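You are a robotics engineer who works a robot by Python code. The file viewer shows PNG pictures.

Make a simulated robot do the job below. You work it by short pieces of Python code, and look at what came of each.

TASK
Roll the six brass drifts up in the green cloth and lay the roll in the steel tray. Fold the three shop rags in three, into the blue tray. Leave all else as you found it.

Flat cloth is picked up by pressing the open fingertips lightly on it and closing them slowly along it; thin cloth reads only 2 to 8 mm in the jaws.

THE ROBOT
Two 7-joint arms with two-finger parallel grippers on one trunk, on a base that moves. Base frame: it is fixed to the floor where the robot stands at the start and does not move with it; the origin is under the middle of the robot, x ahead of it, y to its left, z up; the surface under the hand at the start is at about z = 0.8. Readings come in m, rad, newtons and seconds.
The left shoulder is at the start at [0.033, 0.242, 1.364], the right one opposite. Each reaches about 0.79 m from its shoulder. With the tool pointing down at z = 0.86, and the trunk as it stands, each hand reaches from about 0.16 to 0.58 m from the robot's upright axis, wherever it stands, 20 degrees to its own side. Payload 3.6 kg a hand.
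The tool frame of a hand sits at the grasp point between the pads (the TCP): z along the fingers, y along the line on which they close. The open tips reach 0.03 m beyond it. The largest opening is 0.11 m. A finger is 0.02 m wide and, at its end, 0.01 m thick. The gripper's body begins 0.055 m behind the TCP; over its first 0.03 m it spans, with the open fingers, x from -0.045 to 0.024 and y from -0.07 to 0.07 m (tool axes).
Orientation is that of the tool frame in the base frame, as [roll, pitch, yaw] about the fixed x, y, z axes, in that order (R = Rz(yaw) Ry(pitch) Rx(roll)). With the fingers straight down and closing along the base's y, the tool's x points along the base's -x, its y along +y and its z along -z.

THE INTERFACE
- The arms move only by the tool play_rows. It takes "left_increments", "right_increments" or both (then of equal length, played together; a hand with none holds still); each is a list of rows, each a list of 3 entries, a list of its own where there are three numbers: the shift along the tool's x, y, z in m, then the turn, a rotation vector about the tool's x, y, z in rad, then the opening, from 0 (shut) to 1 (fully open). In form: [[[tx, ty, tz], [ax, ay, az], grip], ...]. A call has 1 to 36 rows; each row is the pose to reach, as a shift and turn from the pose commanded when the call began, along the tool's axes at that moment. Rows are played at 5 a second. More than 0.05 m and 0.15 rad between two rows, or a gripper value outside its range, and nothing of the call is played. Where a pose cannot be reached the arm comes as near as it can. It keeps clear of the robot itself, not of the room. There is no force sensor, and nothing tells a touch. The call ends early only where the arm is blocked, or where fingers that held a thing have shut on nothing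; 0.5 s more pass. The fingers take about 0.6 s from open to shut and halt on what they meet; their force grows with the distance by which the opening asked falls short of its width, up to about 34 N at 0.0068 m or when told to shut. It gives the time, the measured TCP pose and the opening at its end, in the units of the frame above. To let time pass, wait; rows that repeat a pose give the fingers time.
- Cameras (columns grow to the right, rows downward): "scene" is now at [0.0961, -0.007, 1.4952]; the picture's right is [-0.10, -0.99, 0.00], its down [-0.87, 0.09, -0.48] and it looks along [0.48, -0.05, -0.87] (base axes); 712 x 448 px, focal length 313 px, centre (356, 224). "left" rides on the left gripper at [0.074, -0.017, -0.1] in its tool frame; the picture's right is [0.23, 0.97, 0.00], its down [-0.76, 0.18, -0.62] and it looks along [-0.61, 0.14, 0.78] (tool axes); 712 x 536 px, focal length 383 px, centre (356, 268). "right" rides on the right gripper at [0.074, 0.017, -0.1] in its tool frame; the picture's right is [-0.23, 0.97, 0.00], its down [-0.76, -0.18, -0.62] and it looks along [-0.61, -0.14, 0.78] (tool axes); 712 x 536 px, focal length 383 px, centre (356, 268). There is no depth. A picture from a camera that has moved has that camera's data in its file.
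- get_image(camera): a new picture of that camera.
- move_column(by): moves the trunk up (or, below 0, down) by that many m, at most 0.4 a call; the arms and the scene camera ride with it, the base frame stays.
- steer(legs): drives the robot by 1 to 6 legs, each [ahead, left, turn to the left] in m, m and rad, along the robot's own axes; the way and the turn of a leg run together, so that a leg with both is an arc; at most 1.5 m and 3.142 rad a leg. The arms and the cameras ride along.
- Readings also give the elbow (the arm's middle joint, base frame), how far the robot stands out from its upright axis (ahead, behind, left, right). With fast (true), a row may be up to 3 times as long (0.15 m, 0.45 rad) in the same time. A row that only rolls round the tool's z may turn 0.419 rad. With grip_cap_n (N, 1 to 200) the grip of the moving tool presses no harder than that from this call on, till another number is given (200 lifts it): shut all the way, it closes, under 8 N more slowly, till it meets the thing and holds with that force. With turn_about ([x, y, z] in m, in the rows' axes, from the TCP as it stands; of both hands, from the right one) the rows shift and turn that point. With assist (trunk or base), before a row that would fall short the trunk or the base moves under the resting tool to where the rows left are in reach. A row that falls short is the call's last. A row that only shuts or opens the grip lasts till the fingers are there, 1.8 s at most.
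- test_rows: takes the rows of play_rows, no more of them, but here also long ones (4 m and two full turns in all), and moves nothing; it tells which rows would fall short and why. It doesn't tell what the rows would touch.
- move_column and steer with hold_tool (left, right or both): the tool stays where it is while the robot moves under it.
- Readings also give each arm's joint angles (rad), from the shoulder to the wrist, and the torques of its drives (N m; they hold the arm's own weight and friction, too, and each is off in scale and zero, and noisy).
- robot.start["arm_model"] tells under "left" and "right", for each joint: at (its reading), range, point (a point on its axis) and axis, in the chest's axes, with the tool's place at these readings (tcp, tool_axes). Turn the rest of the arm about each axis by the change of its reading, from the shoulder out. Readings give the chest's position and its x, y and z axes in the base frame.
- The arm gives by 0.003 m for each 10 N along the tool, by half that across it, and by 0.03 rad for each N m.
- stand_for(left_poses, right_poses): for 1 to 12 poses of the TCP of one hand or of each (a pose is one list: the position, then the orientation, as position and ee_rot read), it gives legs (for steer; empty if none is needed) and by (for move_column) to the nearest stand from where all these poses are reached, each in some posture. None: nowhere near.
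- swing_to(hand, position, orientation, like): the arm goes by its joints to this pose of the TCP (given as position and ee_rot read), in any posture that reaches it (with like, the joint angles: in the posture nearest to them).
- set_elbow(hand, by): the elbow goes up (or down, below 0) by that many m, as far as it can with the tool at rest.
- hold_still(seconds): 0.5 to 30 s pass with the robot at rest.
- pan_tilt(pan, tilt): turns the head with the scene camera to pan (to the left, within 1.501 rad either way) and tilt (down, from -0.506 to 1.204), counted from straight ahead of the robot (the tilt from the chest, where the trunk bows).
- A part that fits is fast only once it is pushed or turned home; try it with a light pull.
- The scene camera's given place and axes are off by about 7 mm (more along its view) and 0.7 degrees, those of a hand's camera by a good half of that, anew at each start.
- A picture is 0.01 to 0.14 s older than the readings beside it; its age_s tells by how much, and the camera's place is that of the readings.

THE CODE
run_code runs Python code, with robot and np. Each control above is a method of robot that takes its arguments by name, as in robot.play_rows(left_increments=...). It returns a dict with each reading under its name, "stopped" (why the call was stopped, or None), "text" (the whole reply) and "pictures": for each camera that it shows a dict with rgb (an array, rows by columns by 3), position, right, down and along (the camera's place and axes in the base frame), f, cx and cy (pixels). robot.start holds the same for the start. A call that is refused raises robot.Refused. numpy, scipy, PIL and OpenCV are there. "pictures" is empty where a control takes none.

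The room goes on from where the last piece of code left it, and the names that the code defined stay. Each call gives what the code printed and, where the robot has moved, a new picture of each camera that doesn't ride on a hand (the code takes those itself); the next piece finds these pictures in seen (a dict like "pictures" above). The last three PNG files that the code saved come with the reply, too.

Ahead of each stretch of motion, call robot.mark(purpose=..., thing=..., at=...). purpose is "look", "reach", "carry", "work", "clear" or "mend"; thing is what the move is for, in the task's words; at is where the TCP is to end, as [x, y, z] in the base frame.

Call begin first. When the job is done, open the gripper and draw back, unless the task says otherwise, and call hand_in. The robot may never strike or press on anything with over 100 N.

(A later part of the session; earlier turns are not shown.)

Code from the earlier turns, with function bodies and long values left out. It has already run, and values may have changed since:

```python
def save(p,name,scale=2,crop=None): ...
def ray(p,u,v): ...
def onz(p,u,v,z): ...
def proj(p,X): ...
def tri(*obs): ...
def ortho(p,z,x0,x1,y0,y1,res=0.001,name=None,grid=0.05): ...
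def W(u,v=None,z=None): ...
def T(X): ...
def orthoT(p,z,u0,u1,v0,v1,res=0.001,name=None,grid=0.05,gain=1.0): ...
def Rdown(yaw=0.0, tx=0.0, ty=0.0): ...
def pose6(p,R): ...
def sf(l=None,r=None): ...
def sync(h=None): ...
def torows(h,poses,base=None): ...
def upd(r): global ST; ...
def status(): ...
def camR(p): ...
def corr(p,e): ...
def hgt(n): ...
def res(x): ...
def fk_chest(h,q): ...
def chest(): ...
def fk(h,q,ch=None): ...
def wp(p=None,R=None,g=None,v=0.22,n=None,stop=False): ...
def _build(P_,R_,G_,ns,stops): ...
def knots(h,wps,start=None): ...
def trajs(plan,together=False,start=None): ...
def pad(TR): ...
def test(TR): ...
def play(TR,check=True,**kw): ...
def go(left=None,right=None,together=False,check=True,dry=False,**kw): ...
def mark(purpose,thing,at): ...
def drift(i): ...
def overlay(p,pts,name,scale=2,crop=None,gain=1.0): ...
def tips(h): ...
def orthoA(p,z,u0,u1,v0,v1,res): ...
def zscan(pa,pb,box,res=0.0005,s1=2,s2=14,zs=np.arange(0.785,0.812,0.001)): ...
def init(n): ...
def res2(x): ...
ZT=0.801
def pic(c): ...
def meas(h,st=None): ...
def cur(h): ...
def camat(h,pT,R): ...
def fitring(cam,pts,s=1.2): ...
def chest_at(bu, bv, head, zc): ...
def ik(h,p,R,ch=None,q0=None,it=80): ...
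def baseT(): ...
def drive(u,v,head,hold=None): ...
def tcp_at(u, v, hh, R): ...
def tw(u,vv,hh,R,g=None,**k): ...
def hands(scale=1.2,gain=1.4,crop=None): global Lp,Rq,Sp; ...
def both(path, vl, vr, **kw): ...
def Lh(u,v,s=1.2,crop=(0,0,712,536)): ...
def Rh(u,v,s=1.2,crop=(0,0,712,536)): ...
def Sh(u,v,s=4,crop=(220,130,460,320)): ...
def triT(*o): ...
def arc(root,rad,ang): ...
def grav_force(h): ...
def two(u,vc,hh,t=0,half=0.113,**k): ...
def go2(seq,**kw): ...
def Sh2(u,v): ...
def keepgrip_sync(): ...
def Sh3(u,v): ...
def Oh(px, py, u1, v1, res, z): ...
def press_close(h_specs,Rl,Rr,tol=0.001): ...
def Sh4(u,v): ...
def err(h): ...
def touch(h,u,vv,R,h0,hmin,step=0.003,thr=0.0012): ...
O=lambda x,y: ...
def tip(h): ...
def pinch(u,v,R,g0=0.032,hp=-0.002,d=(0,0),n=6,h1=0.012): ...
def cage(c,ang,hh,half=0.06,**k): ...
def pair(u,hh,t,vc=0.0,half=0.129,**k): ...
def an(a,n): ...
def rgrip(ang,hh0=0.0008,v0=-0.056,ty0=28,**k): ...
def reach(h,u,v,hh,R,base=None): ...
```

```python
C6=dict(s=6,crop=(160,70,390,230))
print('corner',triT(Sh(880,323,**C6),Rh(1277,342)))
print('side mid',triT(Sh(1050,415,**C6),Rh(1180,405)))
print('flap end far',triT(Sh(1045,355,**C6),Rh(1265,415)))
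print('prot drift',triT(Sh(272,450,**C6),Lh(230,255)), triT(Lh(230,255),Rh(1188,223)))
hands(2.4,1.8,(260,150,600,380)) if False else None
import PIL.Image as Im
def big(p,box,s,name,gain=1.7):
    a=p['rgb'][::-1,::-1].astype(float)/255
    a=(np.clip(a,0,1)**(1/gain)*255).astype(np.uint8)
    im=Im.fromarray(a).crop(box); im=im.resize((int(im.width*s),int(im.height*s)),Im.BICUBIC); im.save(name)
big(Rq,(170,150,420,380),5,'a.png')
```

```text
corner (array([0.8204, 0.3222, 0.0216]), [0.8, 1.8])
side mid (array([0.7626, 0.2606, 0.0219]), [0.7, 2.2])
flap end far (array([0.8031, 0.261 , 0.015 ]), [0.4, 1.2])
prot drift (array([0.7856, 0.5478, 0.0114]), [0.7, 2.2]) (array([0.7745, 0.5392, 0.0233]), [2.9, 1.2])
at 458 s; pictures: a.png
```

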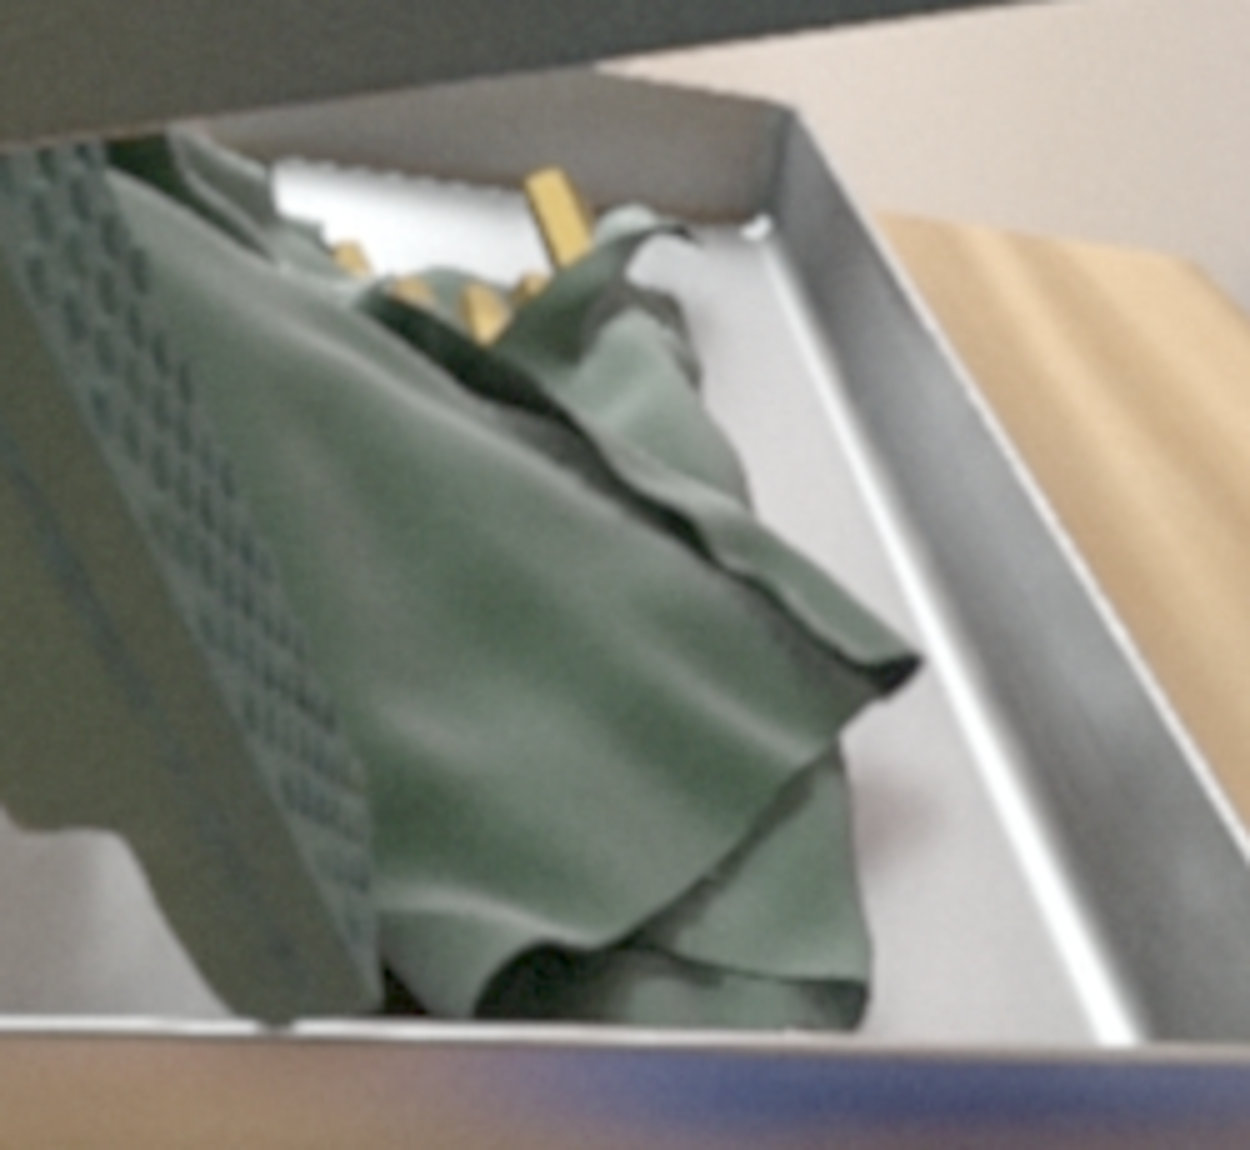

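```python
def Rb(x,y,s=5,x0=170,y0=150): return (Rq,712-(x0+x/s),536-(y0+y/s))
def dens(P,n=30):
    P=np.array(P,float); return np.vstack([np.linspace(P[i],P[i+1],n) for i in range(len(P)-1)])
sc=dens([(885,332),(820,360),(760,395),(720,425),(660,490),(635,535)])
for q in [(875,668),(800,622),(740,572),(690,520),(620,470),(560,412),(470,370),(360,300)]:
    best=min((triT(Sh(x,y,**C6),Rb(*q)) for x,y in sc),key=lambda r:sum(r[1]))
    print(q,best)
sc=dens([(868,316),(800,350),(740,398),(690,420),(640,470),(615,510)])
for q in [(920,660),(830,585),(750,515)]:
    best=min((triT(Sh(x,y,**C6),Rb(*q)) for x,y in sc),key=lambda r:sum(r[1]))
    print('fold',q,best)
for yaw in (0,45,90,135,-45):
  for tx,ty in ((-10,15),(-18,15),(-18,22),(-25,20)):
    r=reach('right',0.79,0.345,0.025,Rdown(yaw,tx,ty)); print(yaw,tx,ty,np.round(r[1],4),np.round(r[0],2))
```

```text
(875, 668) (array([0.8139, 0.3204, 0.0233]), [0.8, 1.8])
(800, 622) (array([0.8024, 0.3199, 0.0315]), [0.0, 0.0])
(740, 572) (array([0.7962, 0.3369, 0.0297]), [0.0, 0.0])
(690, 520) (array([0.7879, 0.3393, 0.0362]), [0.0, 0.0])
(620, 470) (array([0.7786, 0.3539, 0.0363]), [0.0, 0.0])
(560, 412) (array([0.7687, 0.3564, 0.0436]), [0.0, 0.0])
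(470, 370) (array([0.756 , 0.3757, 0.0407]), [0.0, 0.0])
(360, 300) (array([0.7385, 0.3832, 0.0471]), [0.0, 0.1])
fold (920, 660) (array([0.8228, 0.3264, 0.0225]), [0.5, 1.1])
fold (830, 585) (array([0.8076, 0.3275, 0.0339]), [0.0, 0.0])
fold (750, 515) (array([0.7961, 0.3373, 0.039 ]), [0.0, 0.0])
0 -10 15 0.0276 [ 1.28 -0.25 -1.07  0.39  1.35 -1.29  0.89]
0 -18 15 0.0056 [ 1.33 -0.35 -1.09  0.17  1.31 -1.08  0.72]
0 -18 22 0.0009 [ 1.31 -0.3  -1.05  0.19  1.42 -1.03  0.58]
0 -25 20 0.0 [ 1.18 -0.13 -1.12  0.65  1.16 -1.05  0.9 ]
45 -10 15 0.0307 [ 1.3  -0.27 -1.07  0.31  1.36 -1.28  0.06]
45 -18 15 0.0053 [ 1.33 -0.34 -1.14  0.19  1.34 -1.08 -0.05]
45 -18 22 0.0004 [ 1.31 -0.3  -1.08  0.19  1.44 -1.03 -0.21]
45 -25 20 0.0001 [ 1.2  -0.12 -1.17  0.66  1.19 -1.04  0.13]
90 -10 15 0.0293 [ 1.35 -0.36 -1.07  0.11  1.4  -1.21 -0.85]
90 -18 15 0.0057 [ 1.32 -0.32 -1.18  0.23  1.37 -1.09 -0.81]
90 -18 22 0.0007 [ 1.31 -0.3  -1.09  0.19  1.46 -1.03 -0.99]
90 -25 20 0.0001 [ 1.21 -0.11 -1.21  0.65  1.22 -1.02 -0.66]
135 -10 15 0.0301 [ 1.36 -0.37 -1.07  0.06  1.41 -1.19 -1.66]
135 -18 15 0.0065 [ 1.31 -0.31 -1.2   0.25  1.38 -1.09 -1.58]
135 -18 22 0.0015 [ 1.31 -0.3  -1.12  0.19  1.48 -1.02 -1.78]
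135 -25 20 0.0001 [ 1.22 -0.11 -1.25  0.64  1.25 -0.99 -1.44]
-45 -10 15 0.0286 [ 1.28 -0.26 -1.02  0.36  1.31 -1.29  1.65]
-45 -18 15 0.0065 [ 1.33 -0.37 -1.03  0.13  1.25 -1.06  1.48]
-45 -18 22 0.0016 [ 1.3  -0.3  -1.03  0.19  1.4  -1.03  1.36]
-45 -25 20 0.0 [ 1.17 -0.14 -1.06  0.64  1.11 -1.06  1.66]
at 458 s; pictures: none, as the robot has not moved
```

```python
def mint(h,u,v,hh,yaw,ty,base):
    for tx in range(0,-45,-3):
        r=reach(h,u,v,hh,Rdown(yaw,tx,ty),base=base)
        if r[1]<0.0004 and r[0][3]>0.35: return tx
    return None
for base in ([0.133,0.281,0],[0.145,0.281,0],[0.145,0.281,6],[0.145,0.281,10],[0.145,0.281,14]):
    print(base,'L',[mint('left',u,v,0.01,-90,0,base) for u,v in ((0.74,0.45),(0.79,0.51),(0.79,0.34),(0.82,0.5))],'R',[mint('right',u,v,0.01,90,ty,base) for u,v,ty in ((0.74,0.33,0),(0.74,0.33,15),(0.79,0.27,15),(0.79,0.34,15),(0.82,0.27,15))])
r=robot.hold_still if False else None
print(robot.start['text'][-1500:] if 'text' in robot.start else robot.start.keys())
```

```text
[0.133, 0.281, 0] L [0, -6, -15, -15] R [-15, -6, -15, -24, -24]
[0.145, 0.281, 0] L [0, -3, -12, -12] R [-12, -3, -12, -18, -21]
[0.145, 0.281, 6] L [0, -9, -18, -18] R [-3, 0, -3, -12, -12]
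[0.145, 0.281, 10] L [-3, -15, -24, -24] R [0, 0, 0, -6, -6]
[0.145, 0.281, 14] L [-6, -21, -33, -30] R [0, 0, 0, 0, -3]
clock: 0.0
left_position: [0.3415, 0.4252, 0.9747]
left_ee_rot: [3.138, 0.003, -3.138]
left_opening: 0.11
left_joint angles: [0.161, 1.155, -0.468, 1.845, 1.573, -1.662, 0.951]
left_joint torques: [7.78, 9.41, 6.62, 3.17, -0.09, 0.0, -0.15]
left_elbow: [0.076, 0.5221, 1.2299]
right_position: [0.4781, -0.3151, 0.9957]
right_ee_rot: [-3.138, 0.0, 3.135]
right_opening: 0.11
right_joint angles: [0.949, 0.812, -1.141, 1.47, 1.682, -1.756, 1.136]
right_joint torques: [13.4, 3.53, 6.44, 2.29, -0.04, 0.05, 0.03]
right_elbow: [0.2261, -0.4499, 1.2309]
trunk travel left (down, up): [-0.478, 0.285]
robot x, y, heading: [0.0003, 0.0001, 0.002]
stands out: [0.54, 0.28, 0.6, 0.52]
chest position: [0.0132, 0.0001, 1.3645]
chest axes: [[0.9994, 0.0, -0.0357], [0.0, 1.0, -0.0001], [0.0357, 0.0001, 0.9994]]
head pan, tilt: [-0.103, 1.065]
at 458 s; pictures: none, as the robot has not moved
```

```python
RH=Rdown(-45,-10,-12)
print(reach('left',0.79,0.34,0.03,RH)[1])
mark('mend','green cloth',[0.75,0.375,0.92])
R0=Rdown(-5,0,0)
go(left=[tw(0.670,0.424,0.038,R0,v=0.08,stop=True),tw(0.670,0.424,0.039,R0,g=0.02,n=2),tw(0.672,0.424,0.075,R0,g=0.028,v=0.12),tw(0.755,0.372,0.085,RH,g=0.03,v=0.15,stop=True)])
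hands()
overlay(Sp,[],'b.png',6,crop=(160,70,390,230),gain=1.8)
```

```text
5.371667256331293e-05
at 471 s; pictures: scene, h.png, b.png
```

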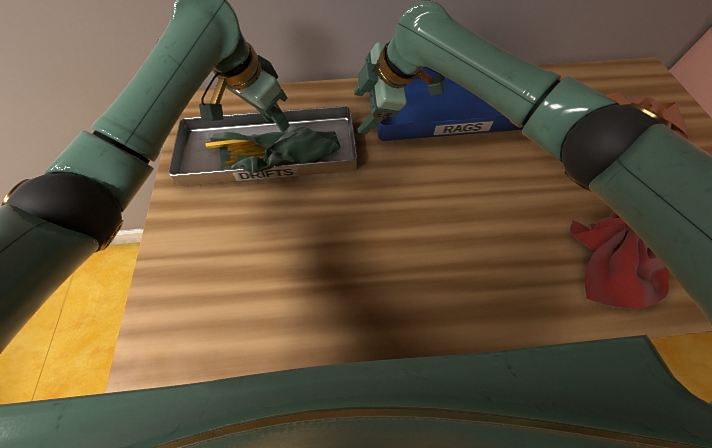

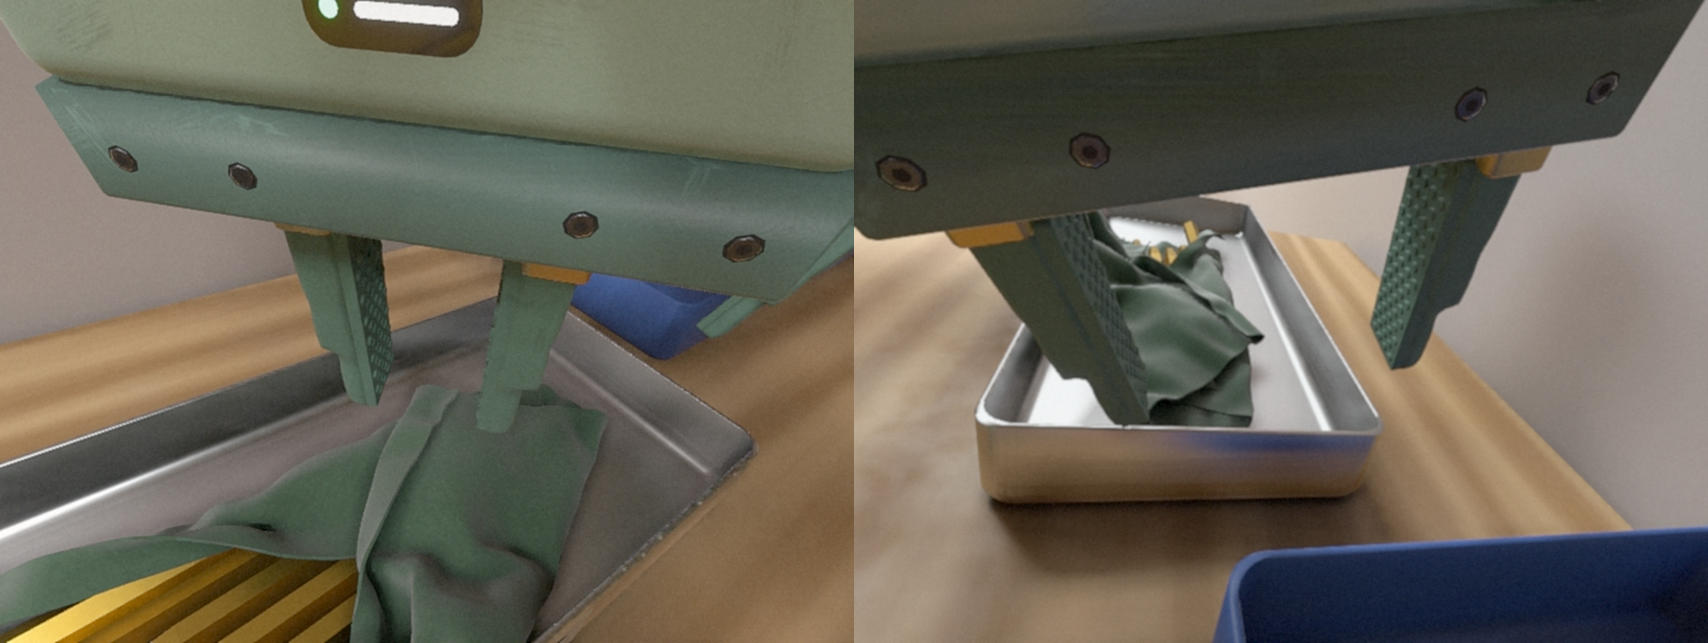

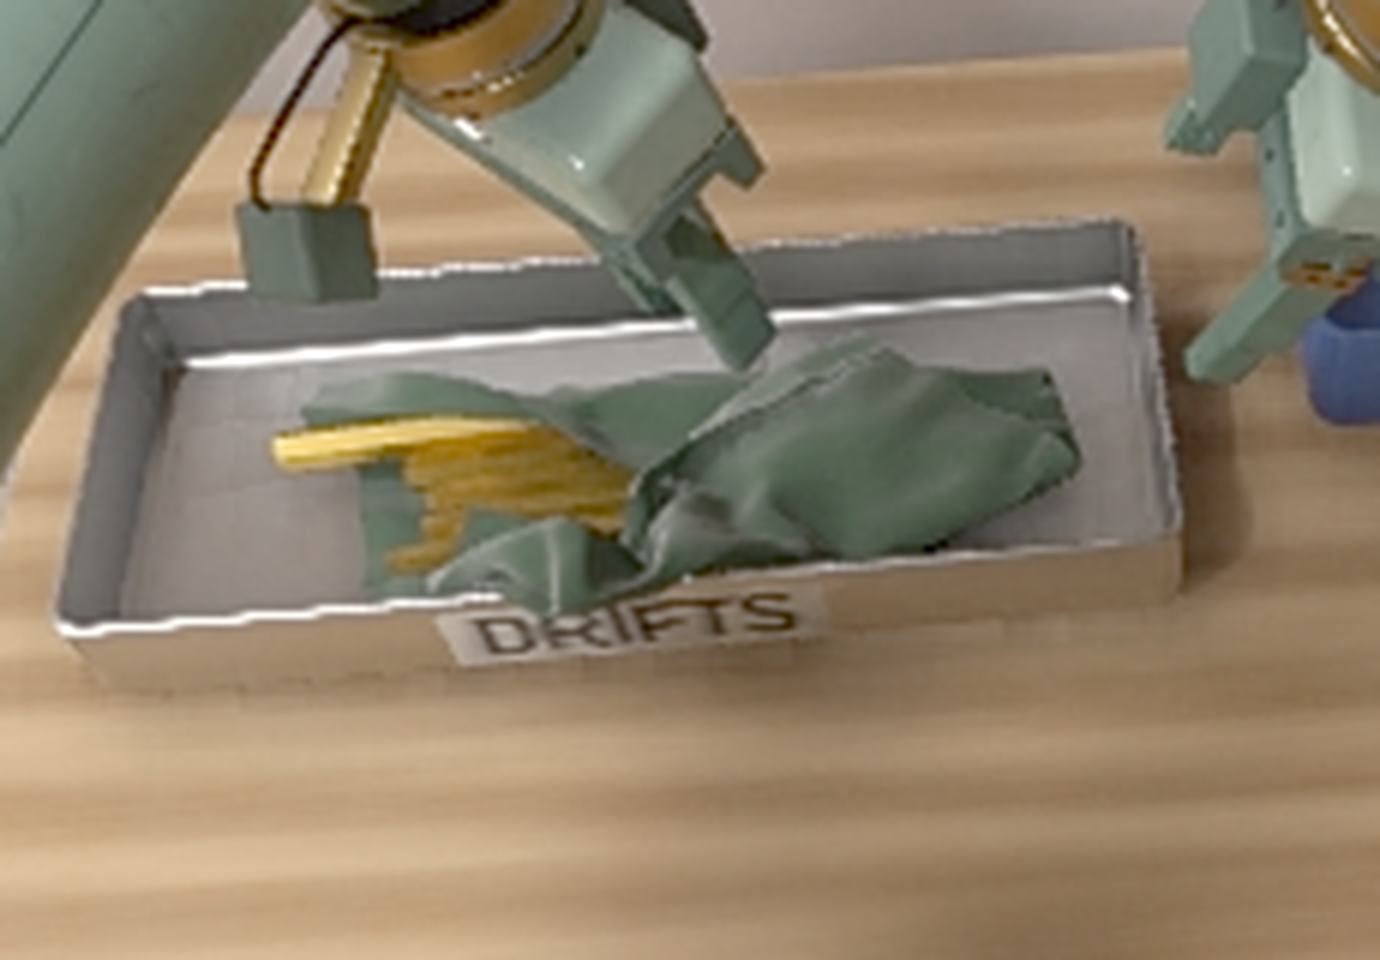

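```python
big(Rq,(170,150,420,380),5,'a.png')
big(Lp,(220,290,540,536),4,'b.png')
```

```text
at 471 s; pictures: a.png, b.png
```

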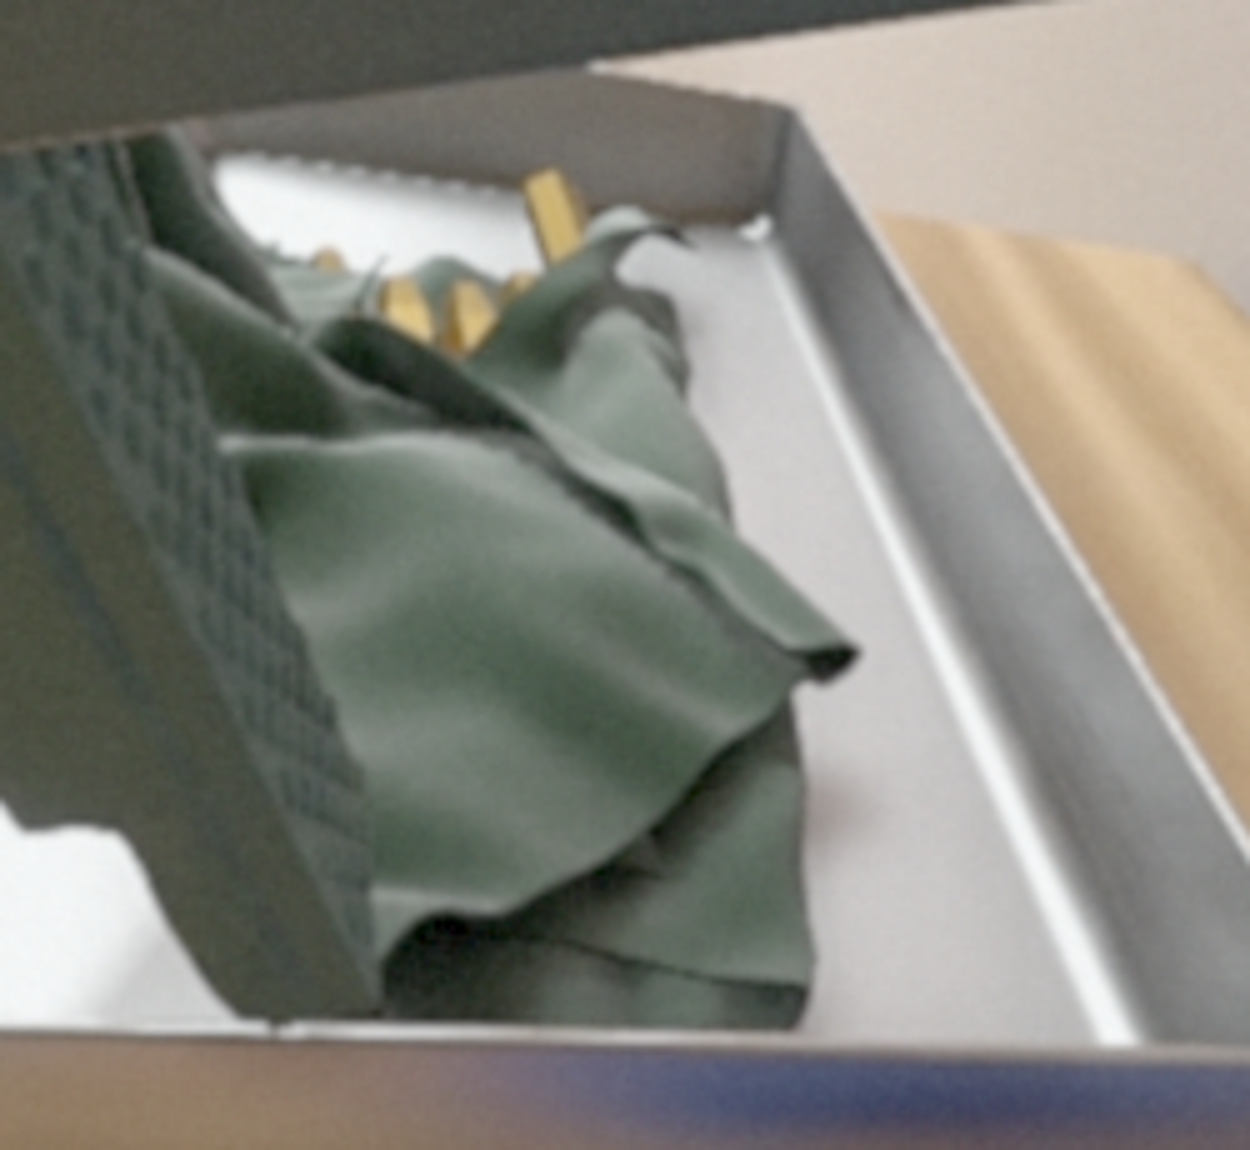

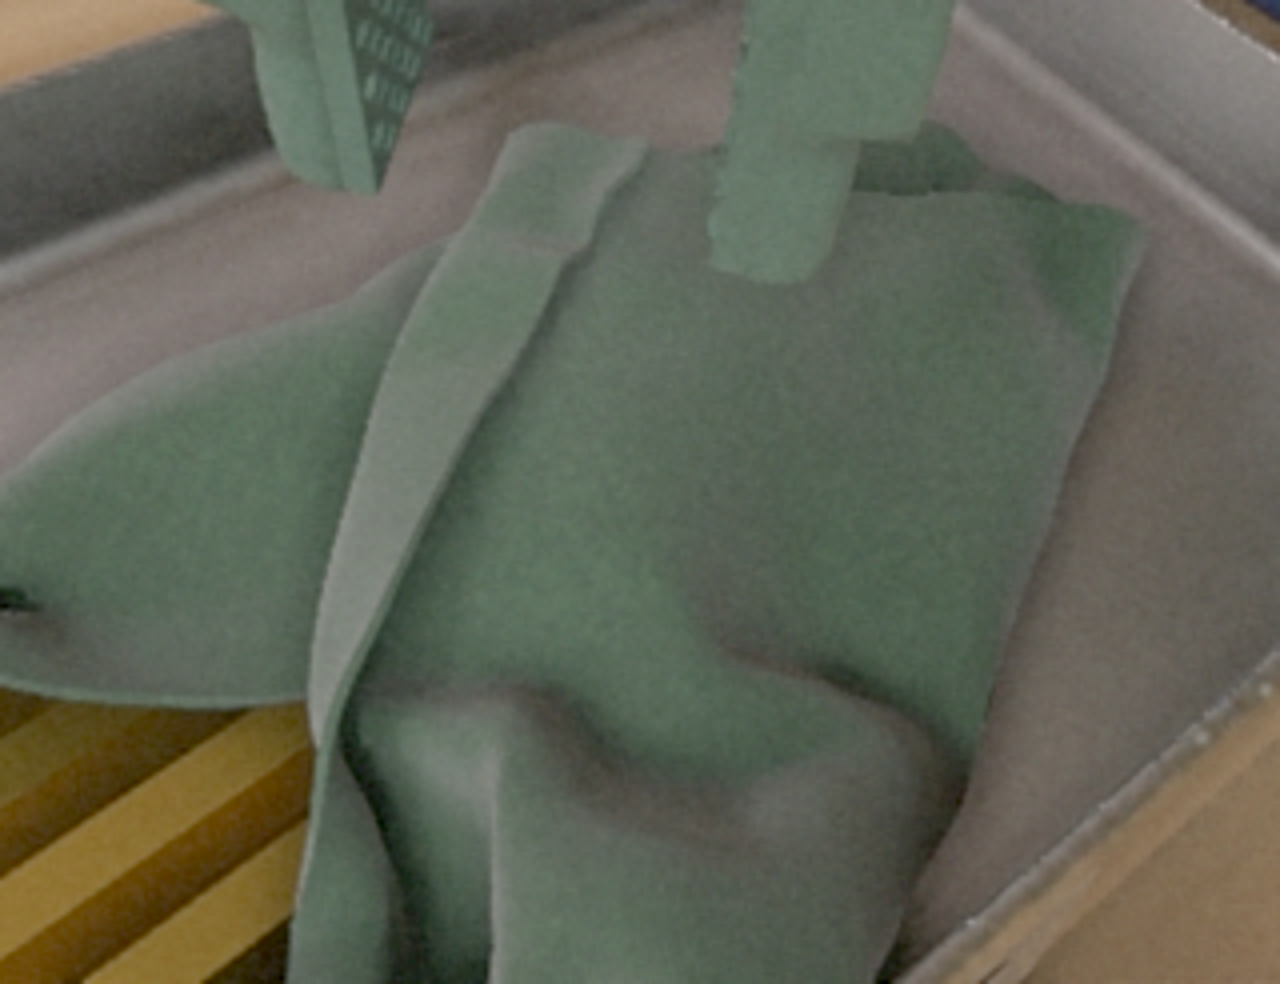

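```python
def Lb(x,y,s=4,x0=220,y0=290): return (Lp,712-(x0+x/s),536-(y0+y/s))
print('free corner',triT(Lb(645,145),Rb(803,653)),triT(Lb(645,145),Rb(803,653),Sh(888,348,**C6)))
print('fold corner',triT(Lb(520,128),Rb(858,653)))
lc=dens([(645,145),(590,235),(555,275),(515,365),(455,465),(380,610),(335,720),(310,840)])
for q in [(760,628),(700,575),(650,540),(610,490),(560,452),(520,410),(440,350)]:
    print(q,min((triT(Lb(x,y),Rb(*q)) for x,y in lc),key=lambda r:sum(r[1])))
lc=dens([(510,135),(455,240),(400,340),(350,490),(315,610),(310,720)])
for q in [(790,590),(720,515),(650,470)]:
    print('fold',q,min((triT(Lb(x,y),Rb(*q)) for x,y in lc),key=lambda r:sum(r[1])))
lc=dens([(650,155),(720,150),(860,190),(960,192),(1130,215)])
for q in [(790,690),(710,760),(640,830)]:
    print('side',q,min((triT(Lb(x,y),Rb(*q)) for x,y in lc),key=lambda r:sum(r[1])))
```

```text
free corner (array([0.8017, 0.3195, 0.0257]), [3.0, 2.8]) (array([0.8016, 0.3193, 0.0256]), [2.9, 2.9, 0.1])
fold corner (array([0.8157, 0.3325, 0.0207]), [0.3, 0.3])
(760, 628) (array([0.797 , 0.3222, 0.0288]), [0.4, 0.3])
(700, 575) (array([0.7895, 0.3333, 0.0308]), [0.0, 0.0])
(650, 540) (array([0.7834, 0.3452, 0.0297]), [0.0, 0.0])
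(610, 490) (array([0.7775, 0.3538, 0.0332]), [0.0, 0.0])
(560, 452) (array([0.7702, 0.3632, 0.0343]), [0.1, 0.0])
(520, 410) (array([0.764 , 0.3716, 0.037 ]), [0.0, 0.0])
(440, 350) (array([0.7515, 0.3901, 0.038 ]), [0.1, 0.0])
fold (790, 590) (array([0.8063, 0.3453, 0.0235]), [0.0, 0.0])
fold (720, 515) (array([0.7955, 0.3566, 0.0296]), [0.0, 0.0])
fold (650, 470) (array([0.7855, 0.3699, 0.03  ]), [0.0, 0.0])
side (790, 690) (array([0.8014, 0.3174, 0.0213]), [1.5, 1.4])
side (710, 760) (array([0.789 , 0.3005, 0.0202]), [0.1, 0.1])
side (640, 830) (array([0.7791, 0.288 , 0.017 ]), [0.1, 0.1])
at 471 s; pictures: none, as the robot has not moved
```

```python
RH=Rdown(-45,-16,-16)
print(reach('left',0.808,0.347,0.018,RH)[:2])
mark('mend','green cloth',[0.80,0.35,0.85])
go(left=[tw(0.797,0.3385,0.04,RH,g=0.034,v=0.12),tw(0.7985,0.3375,0.023,RH,n=3,stop=True),tw(0.8075,0.3465,0.018,RH,g=0.004,n=6),tw(0.8075,0.3465,0.018,RH,g=0,n=2,stop=True),tw(0.795,0.335,0.05,RH,v=0.08,stop=True)])
status()
hands()
overlay(Sp,[],'b.png',6,crop=(160,70,390,230),gain=1.8)
```

```text
(array([ 1.16415855, -0.01410716, -0.72095835,  0.57463049,  1.15485851,
       -1.35084548, -0.10517805]), np.float64(0.00020440757768295698))
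left T [0.7869 0.3442 0.8838] open 0.0023 err [-0.1  0.9  0.3] ang 0.001 q [1.103, 0.072, -0.728, 0.887, 1.201, -1.55, 0.117]
right T [0.7709 0.1932 0.9073] open 0.0745 err [-0.5 -0.6  0.3] ang 0.006 q [1.21, 0.326, -1.114, 1.108, 1.538, -1.332, -0.621]
base T [0.133 0.281] head -0.1 chest [0.181 0.28  1.213] t 475.9
at 476 s; pictures: scene, h.png, b.png
```

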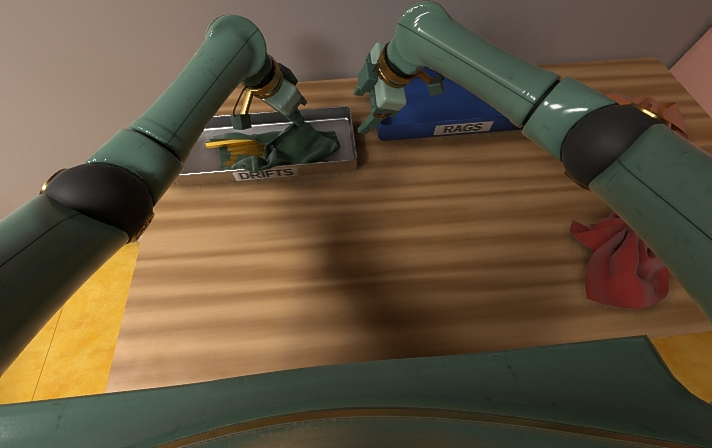

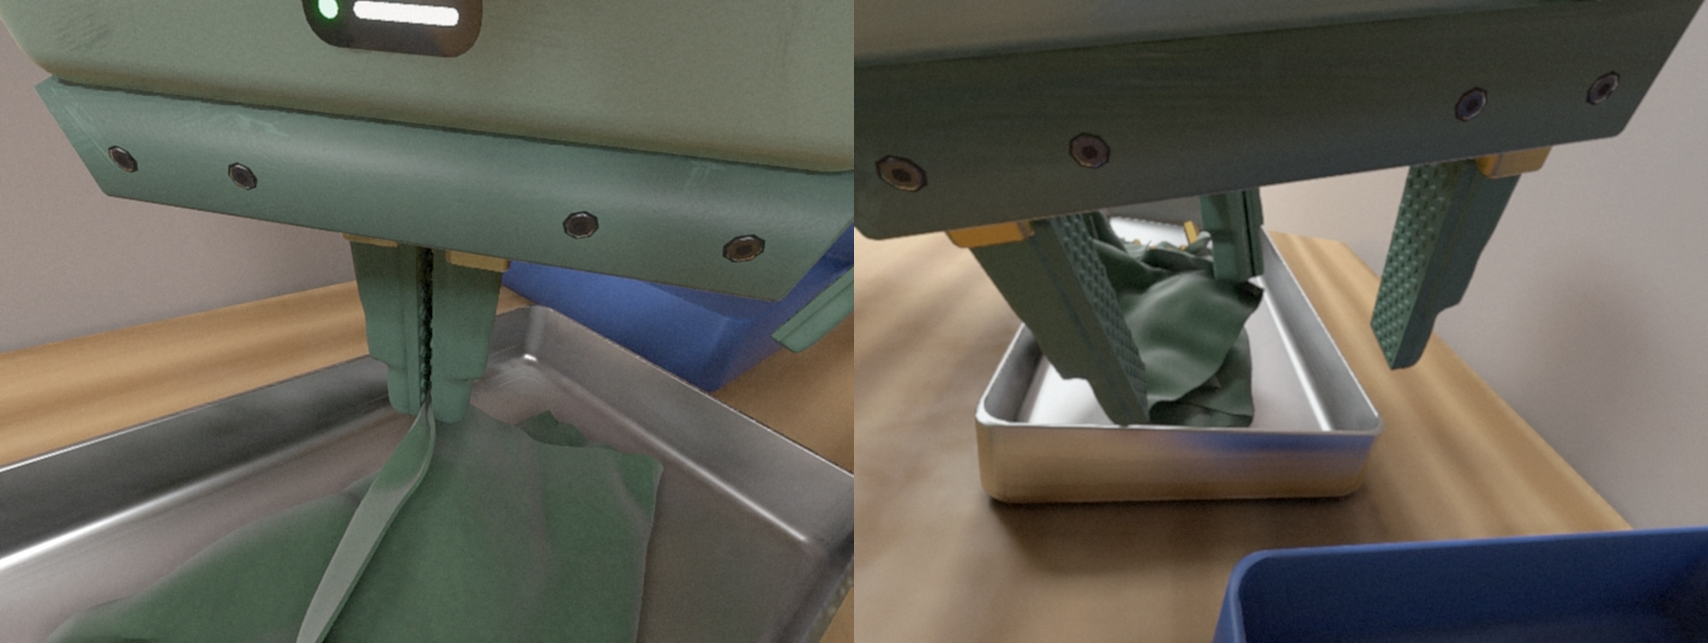

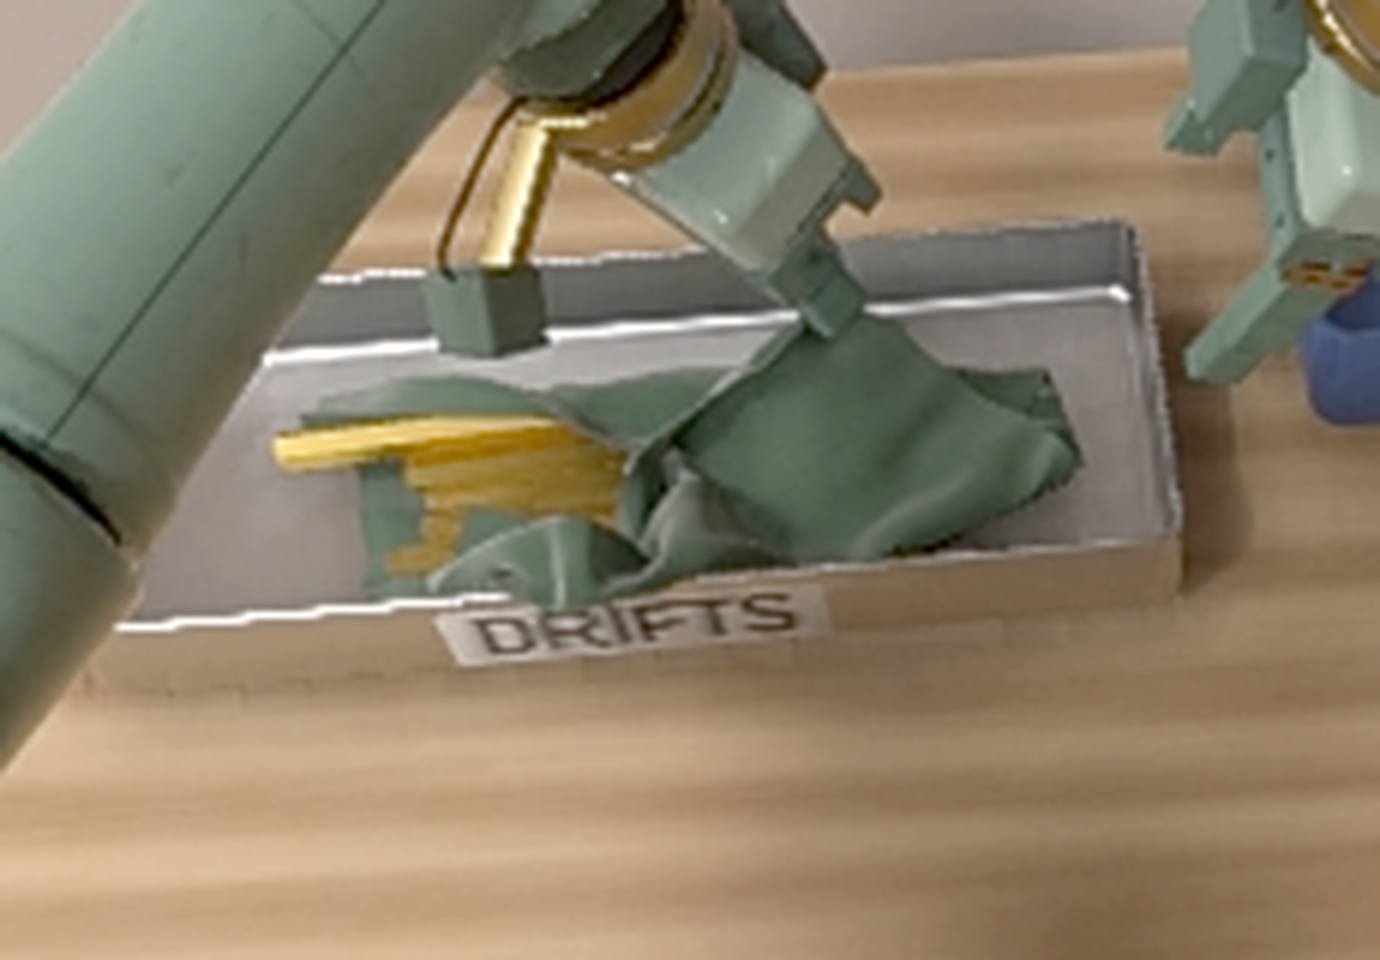

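```python
mark('mend','green cloth',[0.655,0.285,0.87])
R1=Rdown(-85,-5,-10)
go(left=[tw(0.765,0.31,0.078,Rdown(-58,-13,-15),v=0.1),tw(0.715,0.29,0.082,Rdown(-75,-8,-12),v=0.1),tw(0.67,0.283,0.06,R1,v=0.1),tw(0.652,0.281,0.036,R1,v=0.08,stop=True)])
hands()
overlay(Sp,[],'b.png',6,crop=(160,70,390,230),gain=1.8)
```

```text
at 479 s; pictures: scene, h.png, b.png
```

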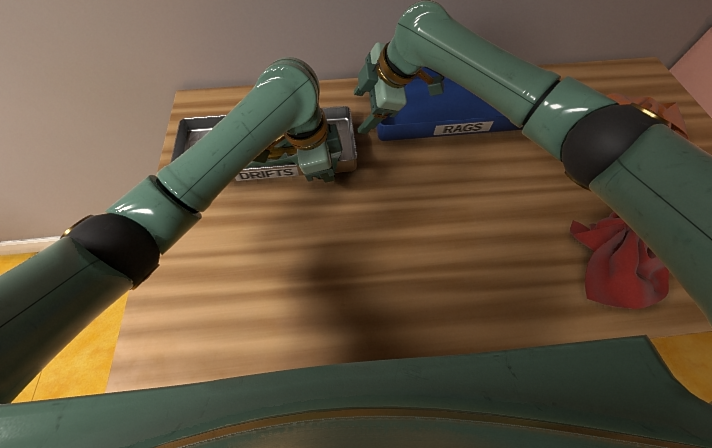

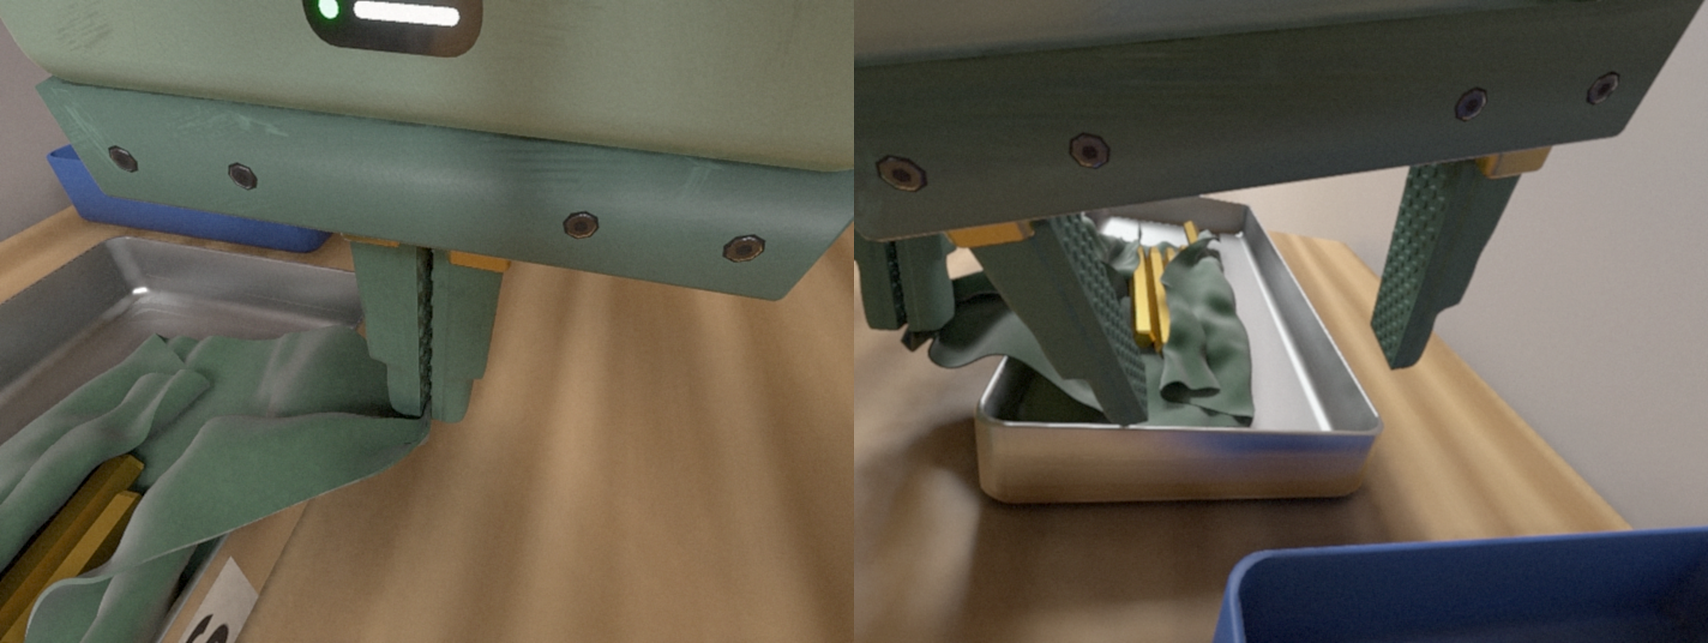

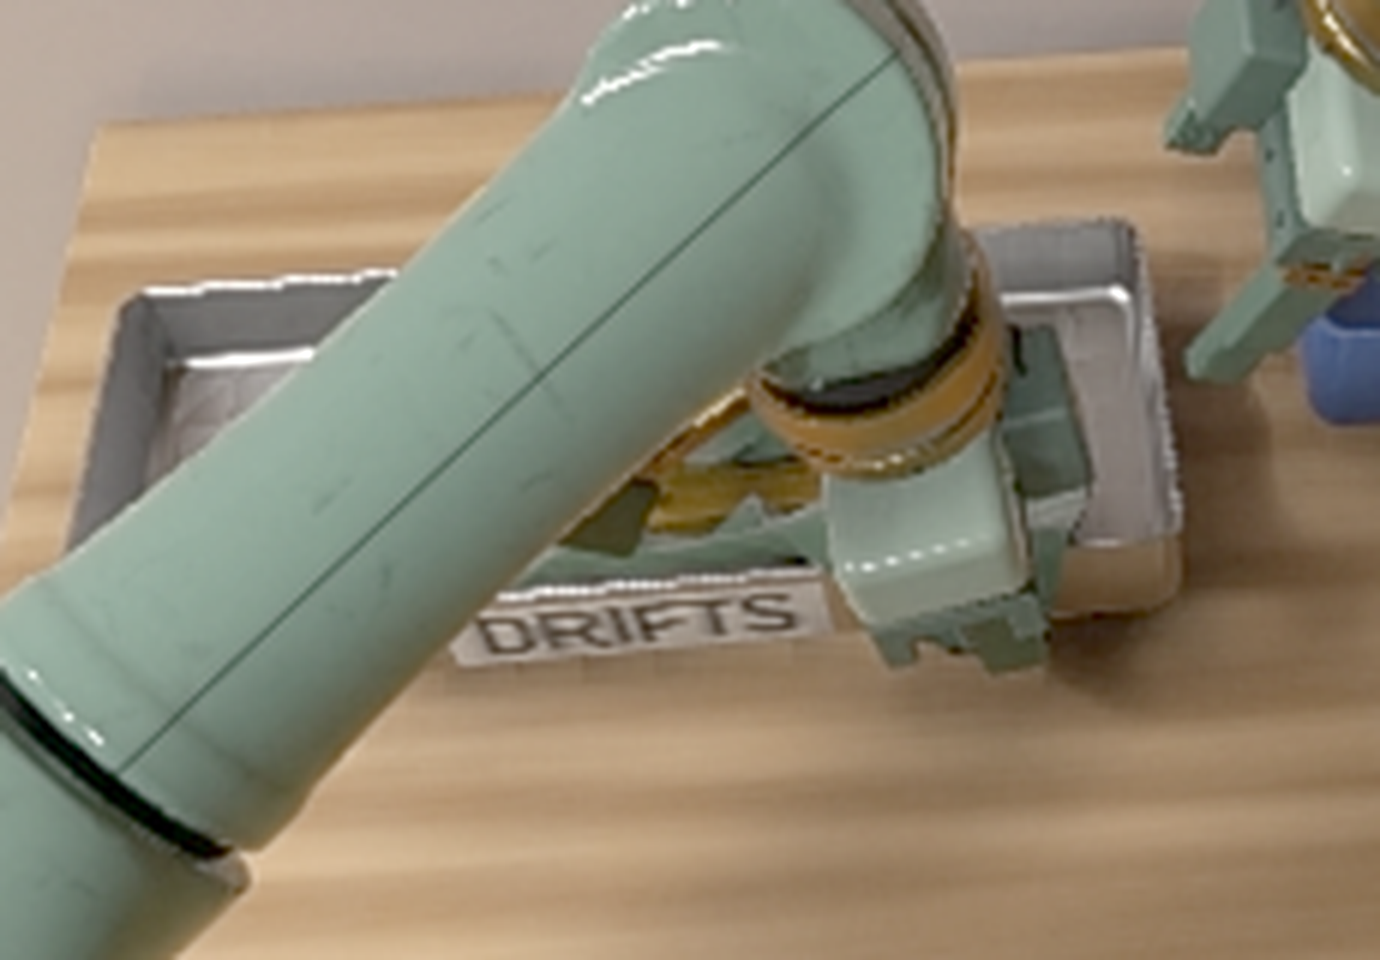

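```python
mark('mend','brass drifts',[0.765,0.555,0.91])
R2=Rdown(-85,-3,0)
print(reach('left',0.78,0.565,0.012,Rdown(-85,-6,0))[:2])
go(left=[tw(0.640,0.279,0.018,R1,v=0.08,stop=True),tw(0.640,0.279,0.019,R1,g=0.02,n=2),tw(0.635,0.285,0.065,R1,g=0.022,v=0.14),tw(0.68,0.42,0.11,R2,g=0.012,v=0.22),tw(0.76,0.545,0.085,R2,g=0.012,v=0.2,stop=True)])
hands()
overlay(Sp,[],'b.png',6,crop=(160,70,390,230),gain=1.8)
```

```text
(array([ 1.16274813,  0.29091482, -0.75443887,  0.64589452,  1.26061663,
       -1.67278961, -0.80706607]), np.float64(3.231362343154975e-05))
at 482 s; pictures: scene, h.png, b.png
```

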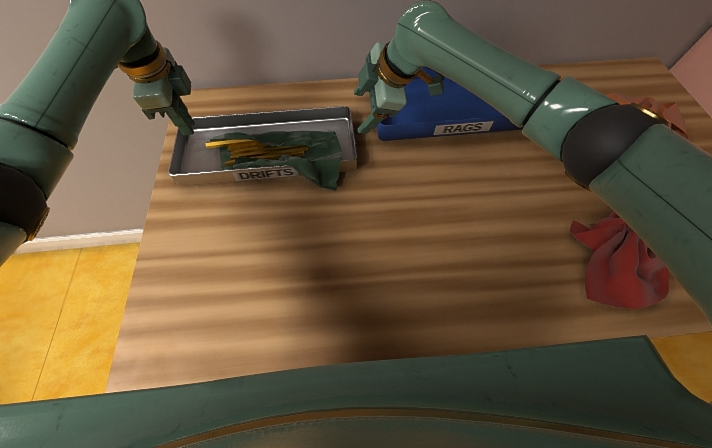

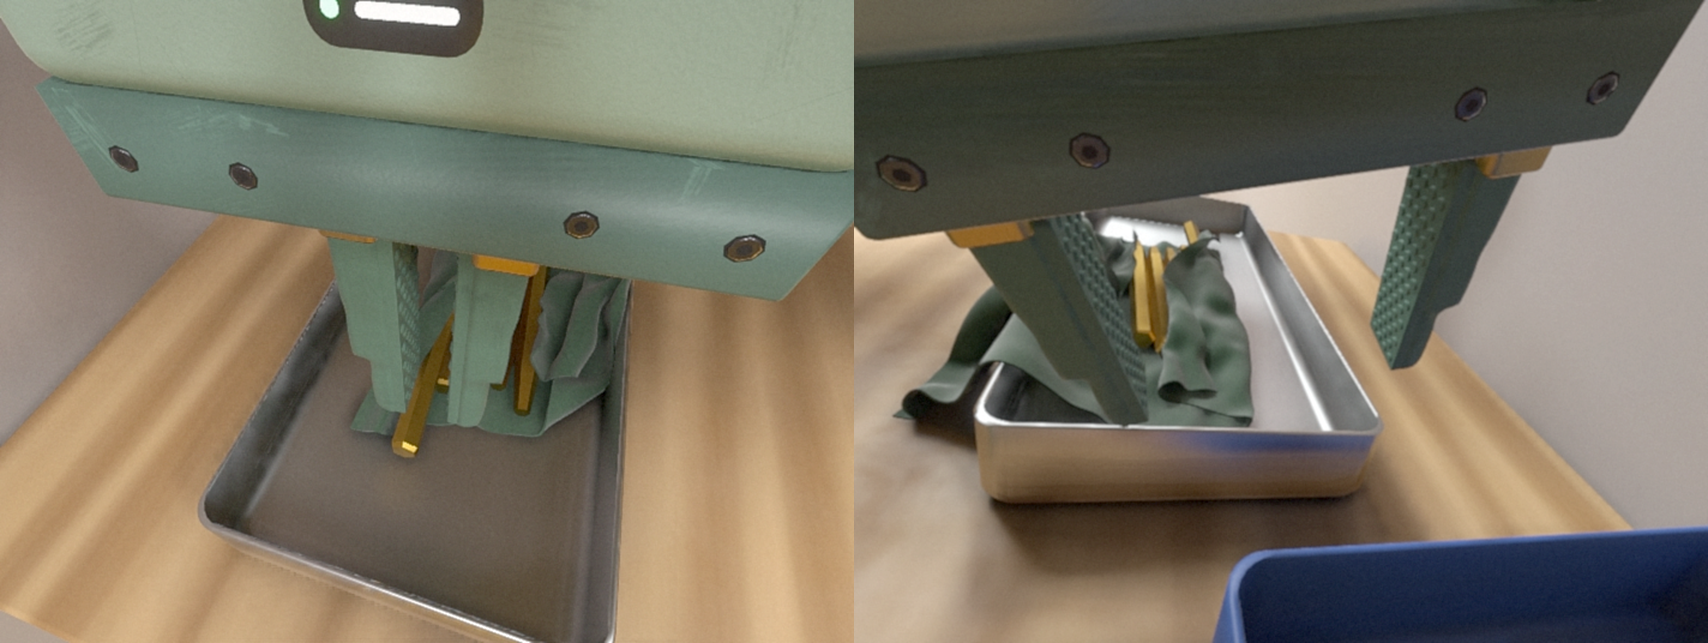

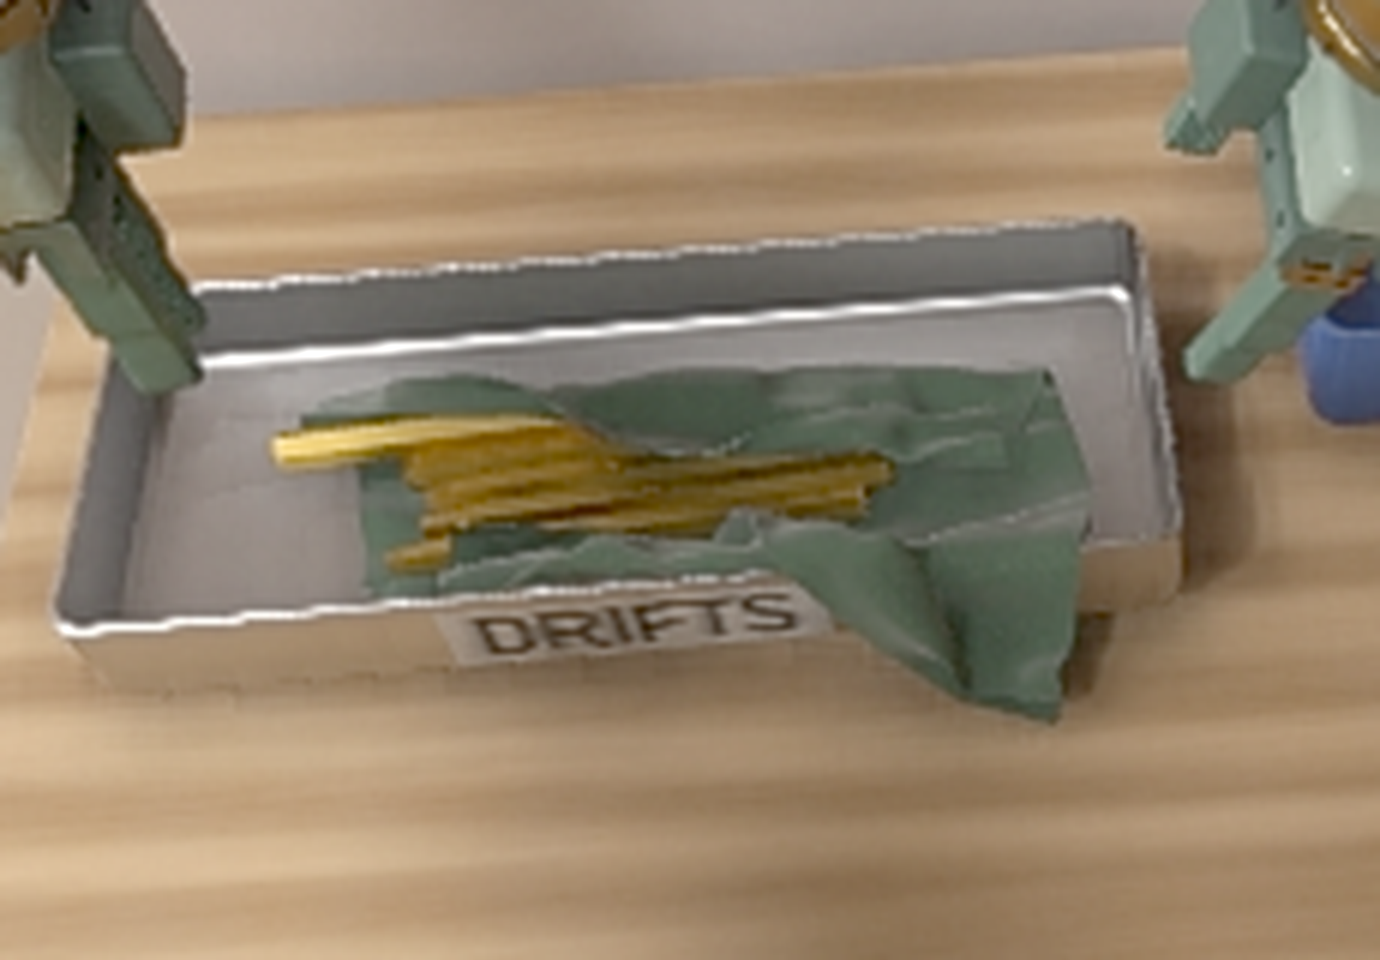

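```python
big(Lp,(270,210,550,410),5,'a.png',gain=2.0)
orthoT(Sp,ZT+0.015,0.62,0.87,0.2,0.62,res=0.0003,name='b.png',grid=0.02,gain=1.8)
big(Rq,(170,150,420,380),5,'c.png')
```

```text
at 482 s; pictures: a.png, b.png, c.png
```

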